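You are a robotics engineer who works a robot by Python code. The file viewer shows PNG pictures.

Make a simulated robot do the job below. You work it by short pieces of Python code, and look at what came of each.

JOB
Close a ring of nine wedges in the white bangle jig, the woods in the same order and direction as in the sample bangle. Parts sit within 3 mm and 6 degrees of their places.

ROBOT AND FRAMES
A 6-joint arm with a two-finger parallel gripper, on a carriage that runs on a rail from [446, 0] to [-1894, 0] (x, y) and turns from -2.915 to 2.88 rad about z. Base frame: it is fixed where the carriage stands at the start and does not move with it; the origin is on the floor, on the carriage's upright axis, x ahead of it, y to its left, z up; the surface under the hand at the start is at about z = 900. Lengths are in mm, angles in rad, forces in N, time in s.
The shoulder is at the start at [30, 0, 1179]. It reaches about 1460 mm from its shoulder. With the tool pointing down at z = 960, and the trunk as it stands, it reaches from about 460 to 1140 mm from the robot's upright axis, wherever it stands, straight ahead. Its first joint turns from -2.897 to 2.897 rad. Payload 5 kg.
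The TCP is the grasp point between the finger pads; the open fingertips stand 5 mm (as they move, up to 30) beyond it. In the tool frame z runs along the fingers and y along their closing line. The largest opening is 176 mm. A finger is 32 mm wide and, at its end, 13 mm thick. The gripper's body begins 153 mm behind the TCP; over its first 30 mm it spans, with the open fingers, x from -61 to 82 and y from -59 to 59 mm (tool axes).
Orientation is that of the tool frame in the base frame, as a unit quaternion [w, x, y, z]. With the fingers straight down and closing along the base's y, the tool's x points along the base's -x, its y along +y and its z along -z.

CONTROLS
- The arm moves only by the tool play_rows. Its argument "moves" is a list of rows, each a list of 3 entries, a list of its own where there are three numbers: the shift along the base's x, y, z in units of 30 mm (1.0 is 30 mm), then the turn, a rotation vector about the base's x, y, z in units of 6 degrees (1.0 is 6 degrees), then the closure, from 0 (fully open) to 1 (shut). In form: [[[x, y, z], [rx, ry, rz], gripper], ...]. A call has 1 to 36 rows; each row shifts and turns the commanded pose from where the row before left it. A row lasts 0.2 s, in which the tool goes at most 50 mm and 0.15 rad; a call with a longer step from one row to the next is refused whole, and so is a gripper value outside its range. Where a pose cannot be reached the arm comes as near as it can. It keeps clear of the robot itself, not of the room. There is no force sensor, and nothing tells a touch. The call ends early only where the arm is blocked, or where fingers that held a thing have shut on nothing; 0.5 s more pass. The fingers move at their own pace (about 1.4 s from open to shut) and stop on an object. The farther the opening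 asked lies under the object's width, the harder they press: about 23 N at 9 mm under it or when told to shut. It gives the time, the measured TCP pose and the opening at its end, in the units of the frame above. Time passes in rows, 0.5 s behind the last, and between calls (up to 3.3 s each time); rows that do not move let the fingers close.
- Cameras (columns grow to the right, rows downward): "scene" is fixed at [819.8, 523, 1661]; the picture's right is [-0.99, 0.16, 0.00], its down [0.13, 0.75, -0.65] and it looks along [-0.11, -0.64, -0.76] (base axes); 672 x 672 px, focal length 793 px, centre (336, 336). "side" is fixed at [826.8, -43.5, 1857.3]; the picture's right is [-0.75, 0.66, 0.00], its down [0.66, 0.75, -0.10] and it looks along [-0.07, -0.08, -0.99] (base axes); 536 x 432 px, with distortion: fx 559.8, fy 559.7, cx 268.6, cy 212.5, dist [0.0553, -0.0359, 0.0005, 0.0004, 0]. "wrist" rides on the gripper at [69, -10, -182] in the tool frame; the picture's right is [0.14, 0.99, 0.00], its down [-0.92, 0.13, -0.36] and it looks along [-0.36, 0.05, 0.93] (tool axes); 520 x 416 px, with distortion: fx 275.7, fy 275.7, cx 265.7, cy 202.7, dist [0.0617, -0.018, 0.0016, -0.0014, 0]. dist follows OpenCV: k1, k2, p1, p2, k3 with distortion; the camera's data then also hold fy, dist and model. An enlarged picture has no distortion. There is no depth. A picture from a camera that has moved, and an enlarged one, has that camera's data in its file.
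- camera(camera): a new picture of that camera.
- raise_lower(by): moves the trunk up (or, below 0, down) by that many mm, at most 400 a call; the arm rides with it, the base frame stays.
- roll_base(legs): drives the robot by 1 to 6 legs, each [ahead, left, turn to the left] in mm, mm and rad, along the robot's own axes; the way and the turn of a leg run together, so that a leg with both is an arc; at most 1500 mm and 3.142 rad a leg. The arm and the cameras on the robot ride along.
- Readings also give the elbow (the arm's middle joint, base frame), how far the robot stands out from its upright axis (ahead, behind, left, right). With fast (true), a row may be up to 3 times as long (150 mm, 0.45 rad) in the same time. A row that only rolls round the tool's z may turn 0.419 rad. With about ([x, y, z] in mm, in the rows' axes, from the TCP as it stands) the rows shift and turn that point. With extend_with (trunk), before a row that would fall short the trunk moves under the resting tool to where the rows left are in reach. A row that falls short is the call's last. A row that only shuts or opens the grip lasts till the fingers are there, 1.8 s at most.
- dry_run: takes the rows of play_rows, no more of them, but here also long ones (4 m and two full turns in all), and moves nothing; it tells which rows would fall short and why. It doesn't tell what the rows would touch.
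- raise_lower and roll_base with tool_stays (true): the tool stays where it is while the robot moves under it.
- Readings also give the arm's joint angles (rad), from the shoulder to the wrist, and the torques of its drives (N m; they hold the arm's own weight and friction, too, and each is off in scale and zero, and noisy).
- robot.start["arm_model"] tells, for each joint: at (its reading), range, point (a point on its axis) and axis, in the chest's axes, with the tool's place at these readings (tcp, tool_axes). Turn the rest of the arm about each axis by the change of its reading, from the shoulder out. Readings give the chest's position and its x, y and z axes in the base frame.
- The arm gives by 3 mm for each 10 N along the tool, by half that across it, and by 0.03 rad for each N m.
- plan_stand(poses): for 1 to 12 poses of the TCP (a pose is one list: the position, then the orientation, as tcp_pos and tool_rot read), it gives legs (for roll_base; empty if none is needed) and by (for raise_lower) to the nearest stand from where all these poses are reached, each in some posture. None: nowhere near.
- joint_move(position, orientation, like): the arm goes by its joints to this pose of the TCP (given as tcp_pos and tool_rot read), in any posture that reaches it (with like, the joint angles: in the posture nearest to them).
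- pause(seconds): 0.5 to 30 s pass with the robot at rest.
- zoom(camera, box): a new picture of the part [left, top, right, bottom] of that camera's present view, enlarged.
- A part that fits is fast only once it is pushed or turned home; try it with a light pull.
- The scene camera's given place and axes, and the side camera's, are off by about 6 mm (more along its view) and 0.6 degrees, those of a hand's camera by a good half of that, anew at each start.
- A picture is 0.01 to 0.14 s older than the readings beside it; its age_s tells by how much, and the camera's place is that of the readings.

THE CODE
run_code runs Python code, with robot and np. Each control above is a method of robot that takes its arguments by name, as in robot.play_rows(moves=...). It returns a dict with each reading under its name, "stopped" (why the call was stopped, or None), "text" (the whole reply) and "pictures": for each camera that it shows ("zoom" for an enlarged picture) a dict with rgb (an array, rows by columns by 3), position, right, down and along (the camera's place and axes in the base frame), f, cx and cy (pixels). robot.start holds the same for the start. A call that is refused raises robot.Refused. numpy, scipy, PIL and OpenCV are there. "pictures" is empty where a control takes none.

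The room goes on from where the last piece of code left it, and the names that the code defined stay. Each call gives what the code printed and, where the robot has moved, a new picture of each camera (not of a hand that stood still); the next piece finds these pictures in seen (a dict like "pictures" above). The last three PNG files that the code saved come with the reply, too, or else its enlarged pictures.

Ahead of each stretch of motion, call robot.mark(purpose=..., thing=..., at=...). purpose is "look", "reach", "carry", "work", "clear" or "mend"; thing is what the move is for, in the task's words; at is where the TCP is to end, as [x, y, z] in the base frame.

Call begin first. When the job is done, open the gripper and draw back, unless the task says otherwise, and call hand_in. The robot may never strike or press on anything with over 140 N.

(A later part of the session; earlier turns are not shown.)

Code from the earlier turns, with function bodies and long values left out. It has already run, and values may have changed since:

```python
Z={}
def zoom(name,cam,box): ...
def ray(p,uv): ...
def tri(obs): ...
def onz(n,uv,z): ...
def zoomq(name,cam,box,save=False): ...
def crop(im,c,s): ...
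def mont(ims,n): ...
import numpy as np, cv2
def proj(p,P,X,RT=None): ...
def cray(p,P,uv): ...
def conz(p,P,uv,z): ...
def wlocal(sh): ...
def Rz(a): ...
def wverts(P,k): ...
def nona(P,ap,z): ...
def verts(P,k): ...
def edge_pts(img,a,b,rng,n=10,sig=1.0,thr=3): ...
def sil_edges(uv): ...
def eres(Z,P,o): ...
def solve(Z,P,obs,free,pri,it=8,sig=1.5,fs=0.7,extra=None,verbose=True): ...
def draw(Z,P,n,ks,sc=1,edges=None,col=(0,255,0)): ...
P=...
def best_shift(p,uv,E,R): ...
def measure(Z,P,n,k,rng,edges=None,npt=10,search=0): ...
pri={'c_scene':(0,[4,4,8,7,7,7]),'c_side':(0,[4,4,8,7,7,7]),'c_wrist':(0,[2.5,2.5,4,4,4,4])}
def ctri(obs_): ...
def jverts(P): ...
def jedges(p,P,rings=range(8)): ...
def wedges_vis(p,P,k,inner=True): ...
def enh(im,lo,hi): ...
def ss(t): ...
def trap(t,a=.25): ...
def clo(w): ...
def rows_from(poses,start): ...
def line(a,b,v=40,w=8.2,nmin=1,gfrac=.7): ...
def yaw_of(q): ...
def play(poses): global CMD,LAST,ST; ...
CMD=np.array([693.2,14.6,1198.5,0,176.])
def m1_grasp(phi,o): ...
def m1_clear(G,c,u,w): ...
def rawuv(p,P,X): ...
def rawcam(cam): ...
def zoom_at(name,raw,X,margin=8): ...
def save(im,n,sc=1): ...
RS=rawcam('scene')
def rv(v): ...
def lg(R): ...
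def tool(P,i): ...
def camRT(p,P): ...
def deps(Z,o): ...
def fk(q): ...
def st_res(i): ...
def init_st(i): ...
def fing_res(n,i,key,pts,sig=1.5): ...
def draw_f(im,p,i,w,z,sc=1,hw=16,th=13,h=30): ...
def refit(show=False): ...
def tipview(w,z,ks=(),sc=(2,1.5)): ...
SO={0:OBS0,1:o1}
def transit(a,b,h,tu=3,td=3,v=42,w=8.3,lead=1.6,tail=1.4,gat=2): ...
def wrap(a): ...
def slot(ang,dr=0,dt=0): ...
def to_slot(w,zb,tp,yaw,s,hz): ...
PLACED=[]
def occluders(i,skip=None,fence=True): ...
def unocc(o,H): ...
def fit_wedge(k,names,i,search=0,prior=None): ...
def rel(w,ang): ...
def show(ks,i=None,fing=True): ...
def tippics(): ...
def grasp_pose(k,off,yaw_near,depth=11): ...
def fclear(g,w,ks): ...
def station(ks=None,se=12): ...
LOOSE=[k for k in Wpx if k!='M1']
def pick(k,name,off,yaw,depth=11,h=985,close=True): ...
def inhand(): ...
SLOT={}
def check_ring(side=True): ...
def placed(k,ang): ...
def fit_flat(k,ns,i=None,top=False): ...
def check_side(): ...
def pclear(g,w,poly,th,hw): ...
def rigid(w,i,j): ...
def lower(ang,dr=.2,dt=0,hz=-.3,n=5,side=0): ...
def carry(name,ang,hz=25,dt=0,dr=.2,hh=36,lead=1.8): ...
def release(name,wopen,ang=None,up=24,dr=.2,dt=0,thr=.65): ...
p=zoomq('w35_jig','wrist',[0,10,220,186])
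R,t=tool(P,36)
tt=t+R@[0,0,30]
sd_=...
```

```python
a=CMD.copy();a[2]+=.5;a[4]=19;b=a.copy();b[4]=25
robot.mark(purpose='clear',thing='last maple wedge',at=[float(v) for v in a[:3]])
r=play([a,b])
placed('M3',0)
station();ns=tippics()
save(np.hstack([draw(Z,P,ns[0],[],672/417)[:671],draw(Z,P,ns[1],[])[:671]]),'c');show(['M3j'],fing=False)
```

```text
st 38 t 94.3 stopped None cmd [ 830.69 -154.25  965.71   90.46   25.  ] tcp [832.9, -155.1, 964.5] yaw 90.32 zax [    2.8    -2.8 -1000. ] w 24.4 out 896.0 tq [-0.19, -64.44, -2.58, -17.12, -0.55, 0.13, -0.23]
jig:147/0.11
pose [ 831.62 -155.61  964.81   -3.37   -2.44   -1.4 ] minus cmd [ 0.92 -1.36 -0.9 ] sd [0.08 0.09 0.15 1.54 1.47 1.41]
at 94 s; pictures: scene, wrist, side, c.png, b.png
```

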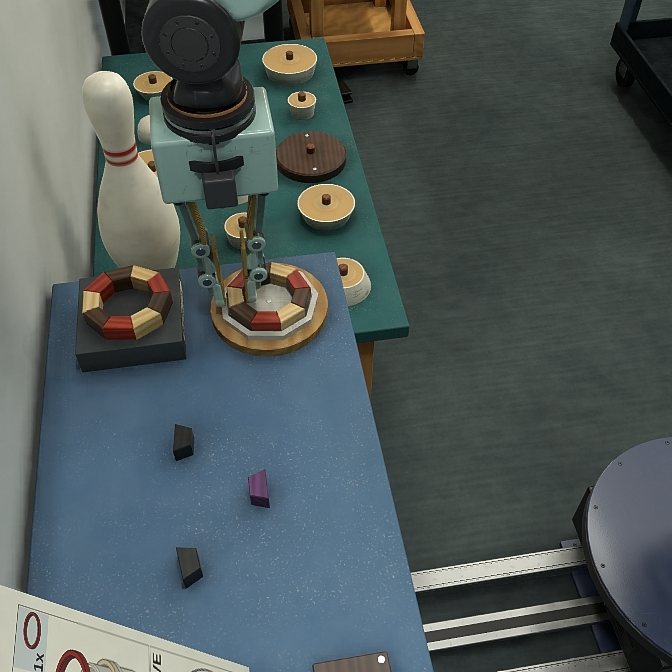

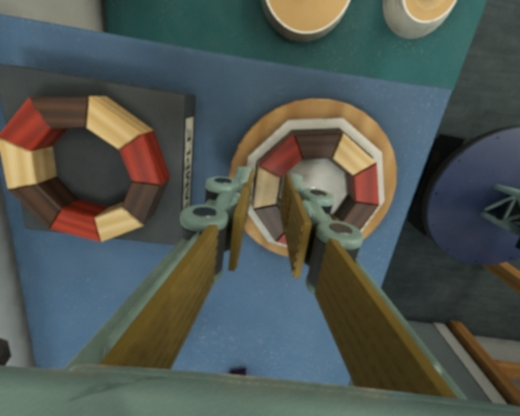

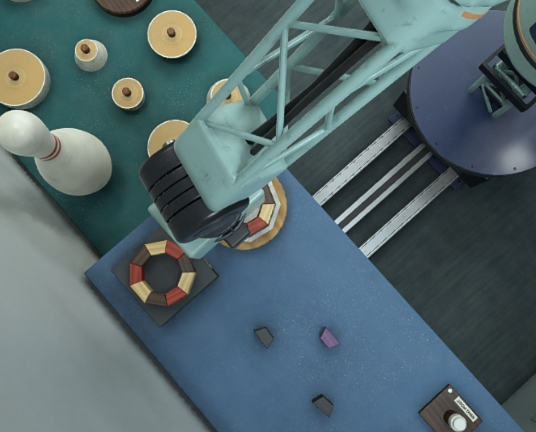

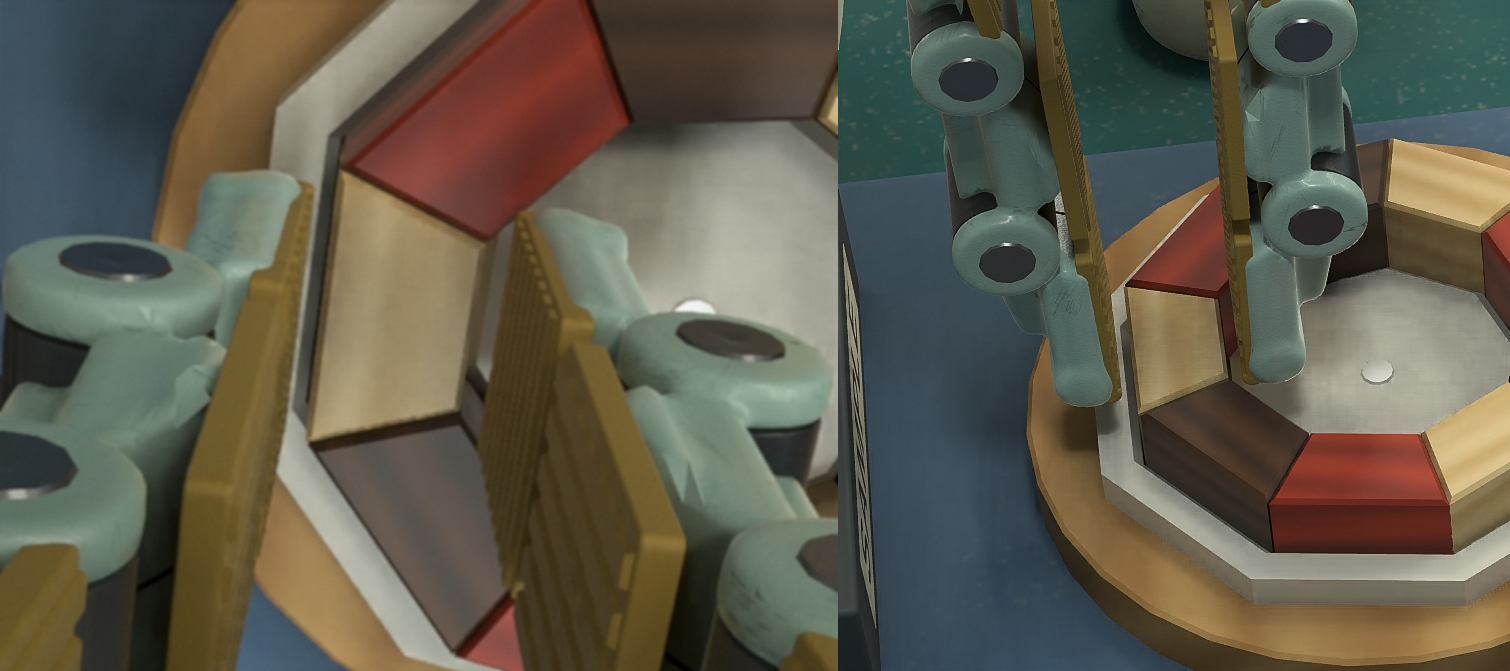

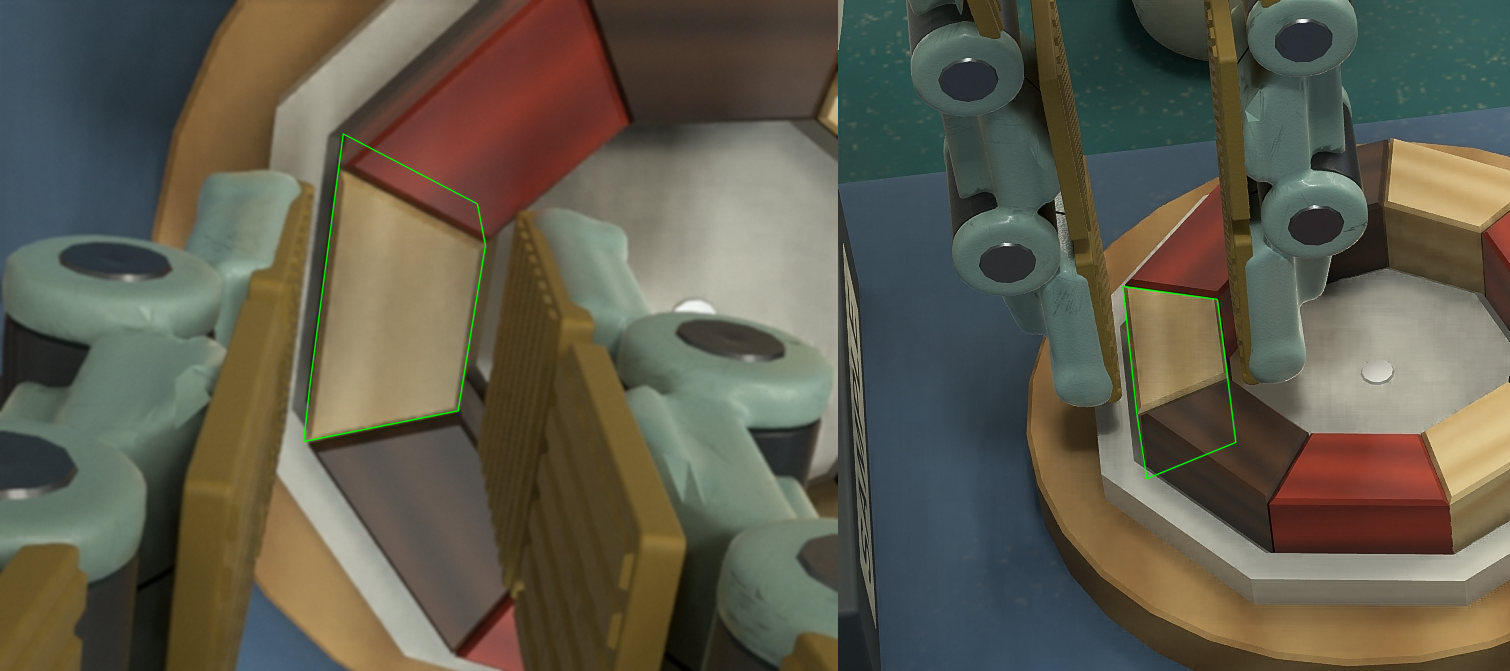

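```python
a=CMD.copy();b=np.array([680,-70,1130,a[3],176.]);ps=[]
for i in range(1,10):
    p=a+(b-a)*ss((i-1.5)/7.5);p[2]=a[2]+(b[2]-a[2])*ss(i/8);p[4]=a[4]+(b[4]-a[4])*np.clip((i-2)/6,0,1);ps.append(p)
robot.mark(purpose='clear',thing='closed ring in the jig',at=[680.,-70.,1130.])
r=play(ps)
zoomq('fs','scene',[269-56,298-56,269+56,298+56]);zoomq('fd','side',[243-50,205-40,243+50,205+40]);zoomq('fb','side',[105,160,305,320])
for k in sorted(PLACED,key=SLOT.get):
    fit_flat(k,['fs','fd'])
    p0=P['w_'+k].copy();H=occluders(None,k)
    o=[unocc(measure(Z,P,n,k,2,edges=wedges_vis(Z[n],P,k),npt=14),H) for n in('fs','fd')]
    solve(Z,P,o,['w_'+k],{'w_'+k:(p0,[1,1,2,2,.05,.05])},fs=.7,sig=.7,verbose=False);print('   height',rel(P['w_'+k],SLOT[k])[3].round(2));P['w_'+k]=p0
for k in LOOSE:
    zoom_at('e_'+k,RS,verts(P,k));o=measure(Z,P,'e_'+k,k,4);print(k,'px off start',None if o is None else np.median(abs(eres(Z,P,o))).round(2))
save(np.hstack([draw(Z,P,'fs',[])[:671],draw(Z,P,'fd',[],672/434)[:671]]),'a');save(Z['fb']['rgb'],'b',2)
now=rawcam('scene')['rgb'];s0=robot.start['pictures']['scene']['rgb']
save(np.hstack([now,np.clip(cv2.absdiff(cv2.GaussianBlur(now,(0,0),1),cv2.GaussianBlur(s0,(0,0),1)).astype(int)*3,0,255).astype(np.uint8)]),'c')
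```

```text
st 39 t 96.6 stopped None cmd [ 680.    -70.   1130.     90.46  176.  ] tcp [679.9, -71.3, 1130.6] yaw 90.32 zax [    4.2    -1.4 -1000. ] w 176.0 out 800.0 tq [0.75, -46.08, -1.32, -17.72, -0.66, -0.14, -0.09]
M3j 0 rad,tan,yaw [0.19 0.09 0.06] 82/0.15 78/0.14
   height 0.02
B1j 40 rad,tan,yaw [ 0.1   0.54 -0.03] 71/0.07 70/0.10
   height -0.18
R1j 80 rad,tan,yaw [ 0.56  0.68 -0.  ] 93/0.21 81/0.18
   height 0.01
M1j 120 rad,tan,yaw [0.61 0.07 0.02] 96/0.08 64/0.25
   height -0.07
B3j 160 rad,tan,yaw [ 0.44 -0.03 -0.24] 54/0.20 103/0.17
   height 0.41
R2j 200 rad,tan,yaw [ 0.1  -0.14  0.03] 98/0.13 98/0.24
   height -0.17
M2j 240 rad,tan,yaw [ 0.11 -0.11 -0.33] 98/0.12 107/0.19
   height -0.01
B2j 280 rad,tan,yaw [-0.23  0.13 -0.2 ] 72/0.24 98/0.13
   height -0.04
R3j 320 rad,tan,yaw [ 0.12 -0.01 -0.12] 98/0.16 82/0.35
   height -0.06
K1 px off start 0.04
K2 px off start 0.15
P1 px off start 0.2
at 97 s; pictures: scene, wrist, side, a.png, b.png, c.png
```

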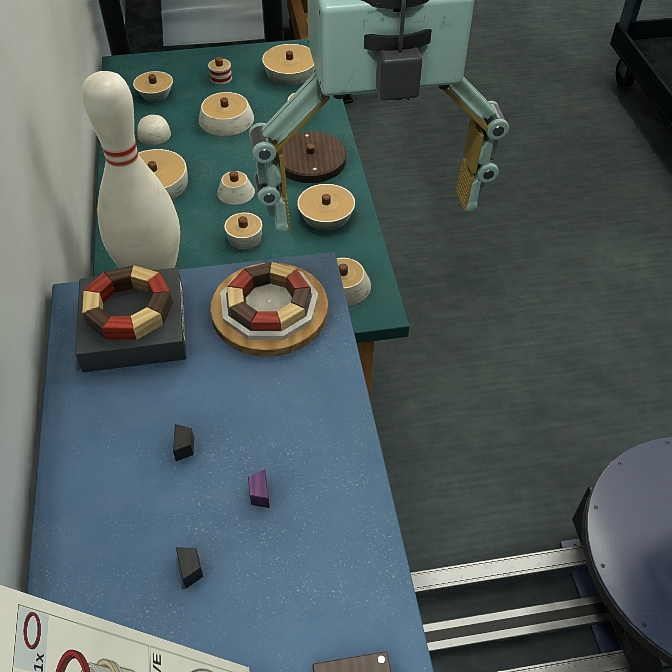

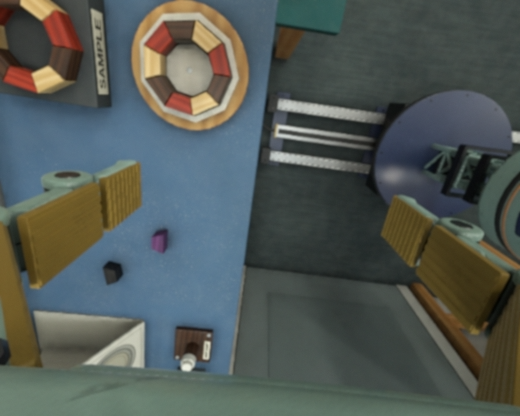

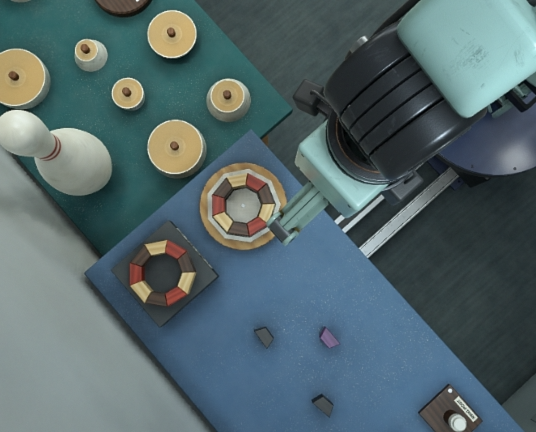

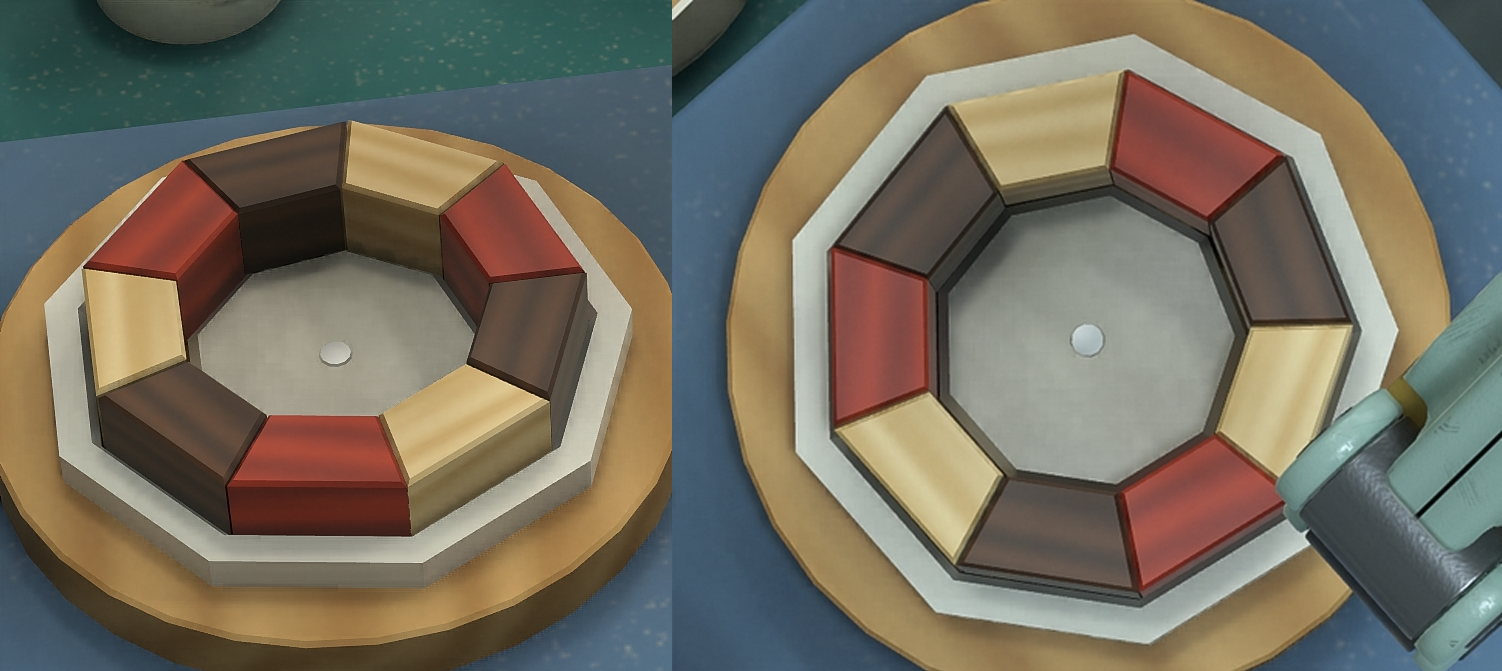

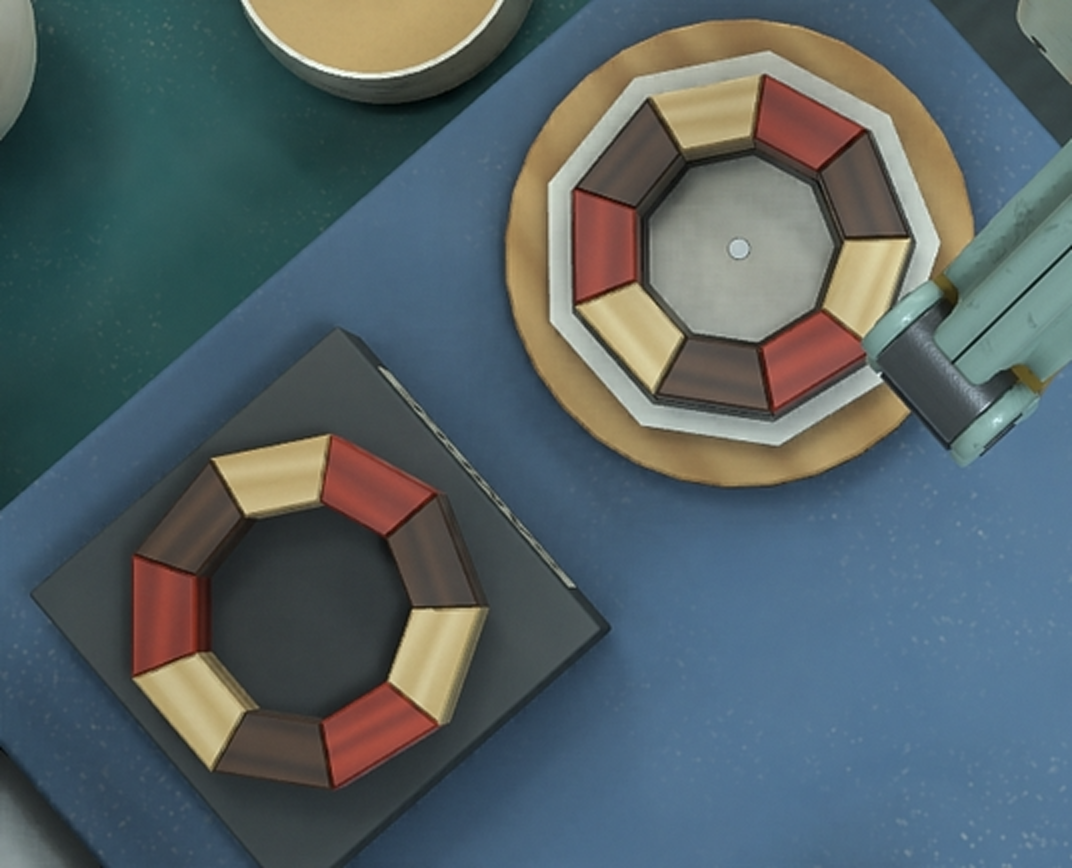

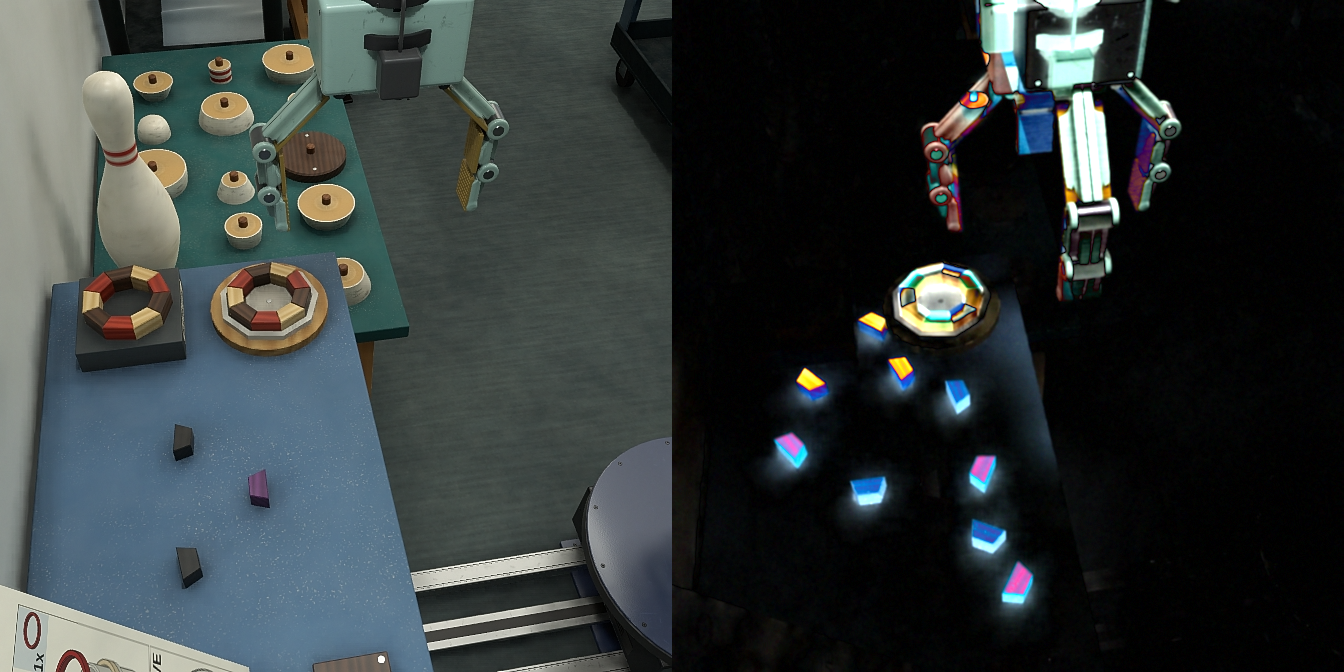

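Request:
hand_in()

```text
Handed in.
```

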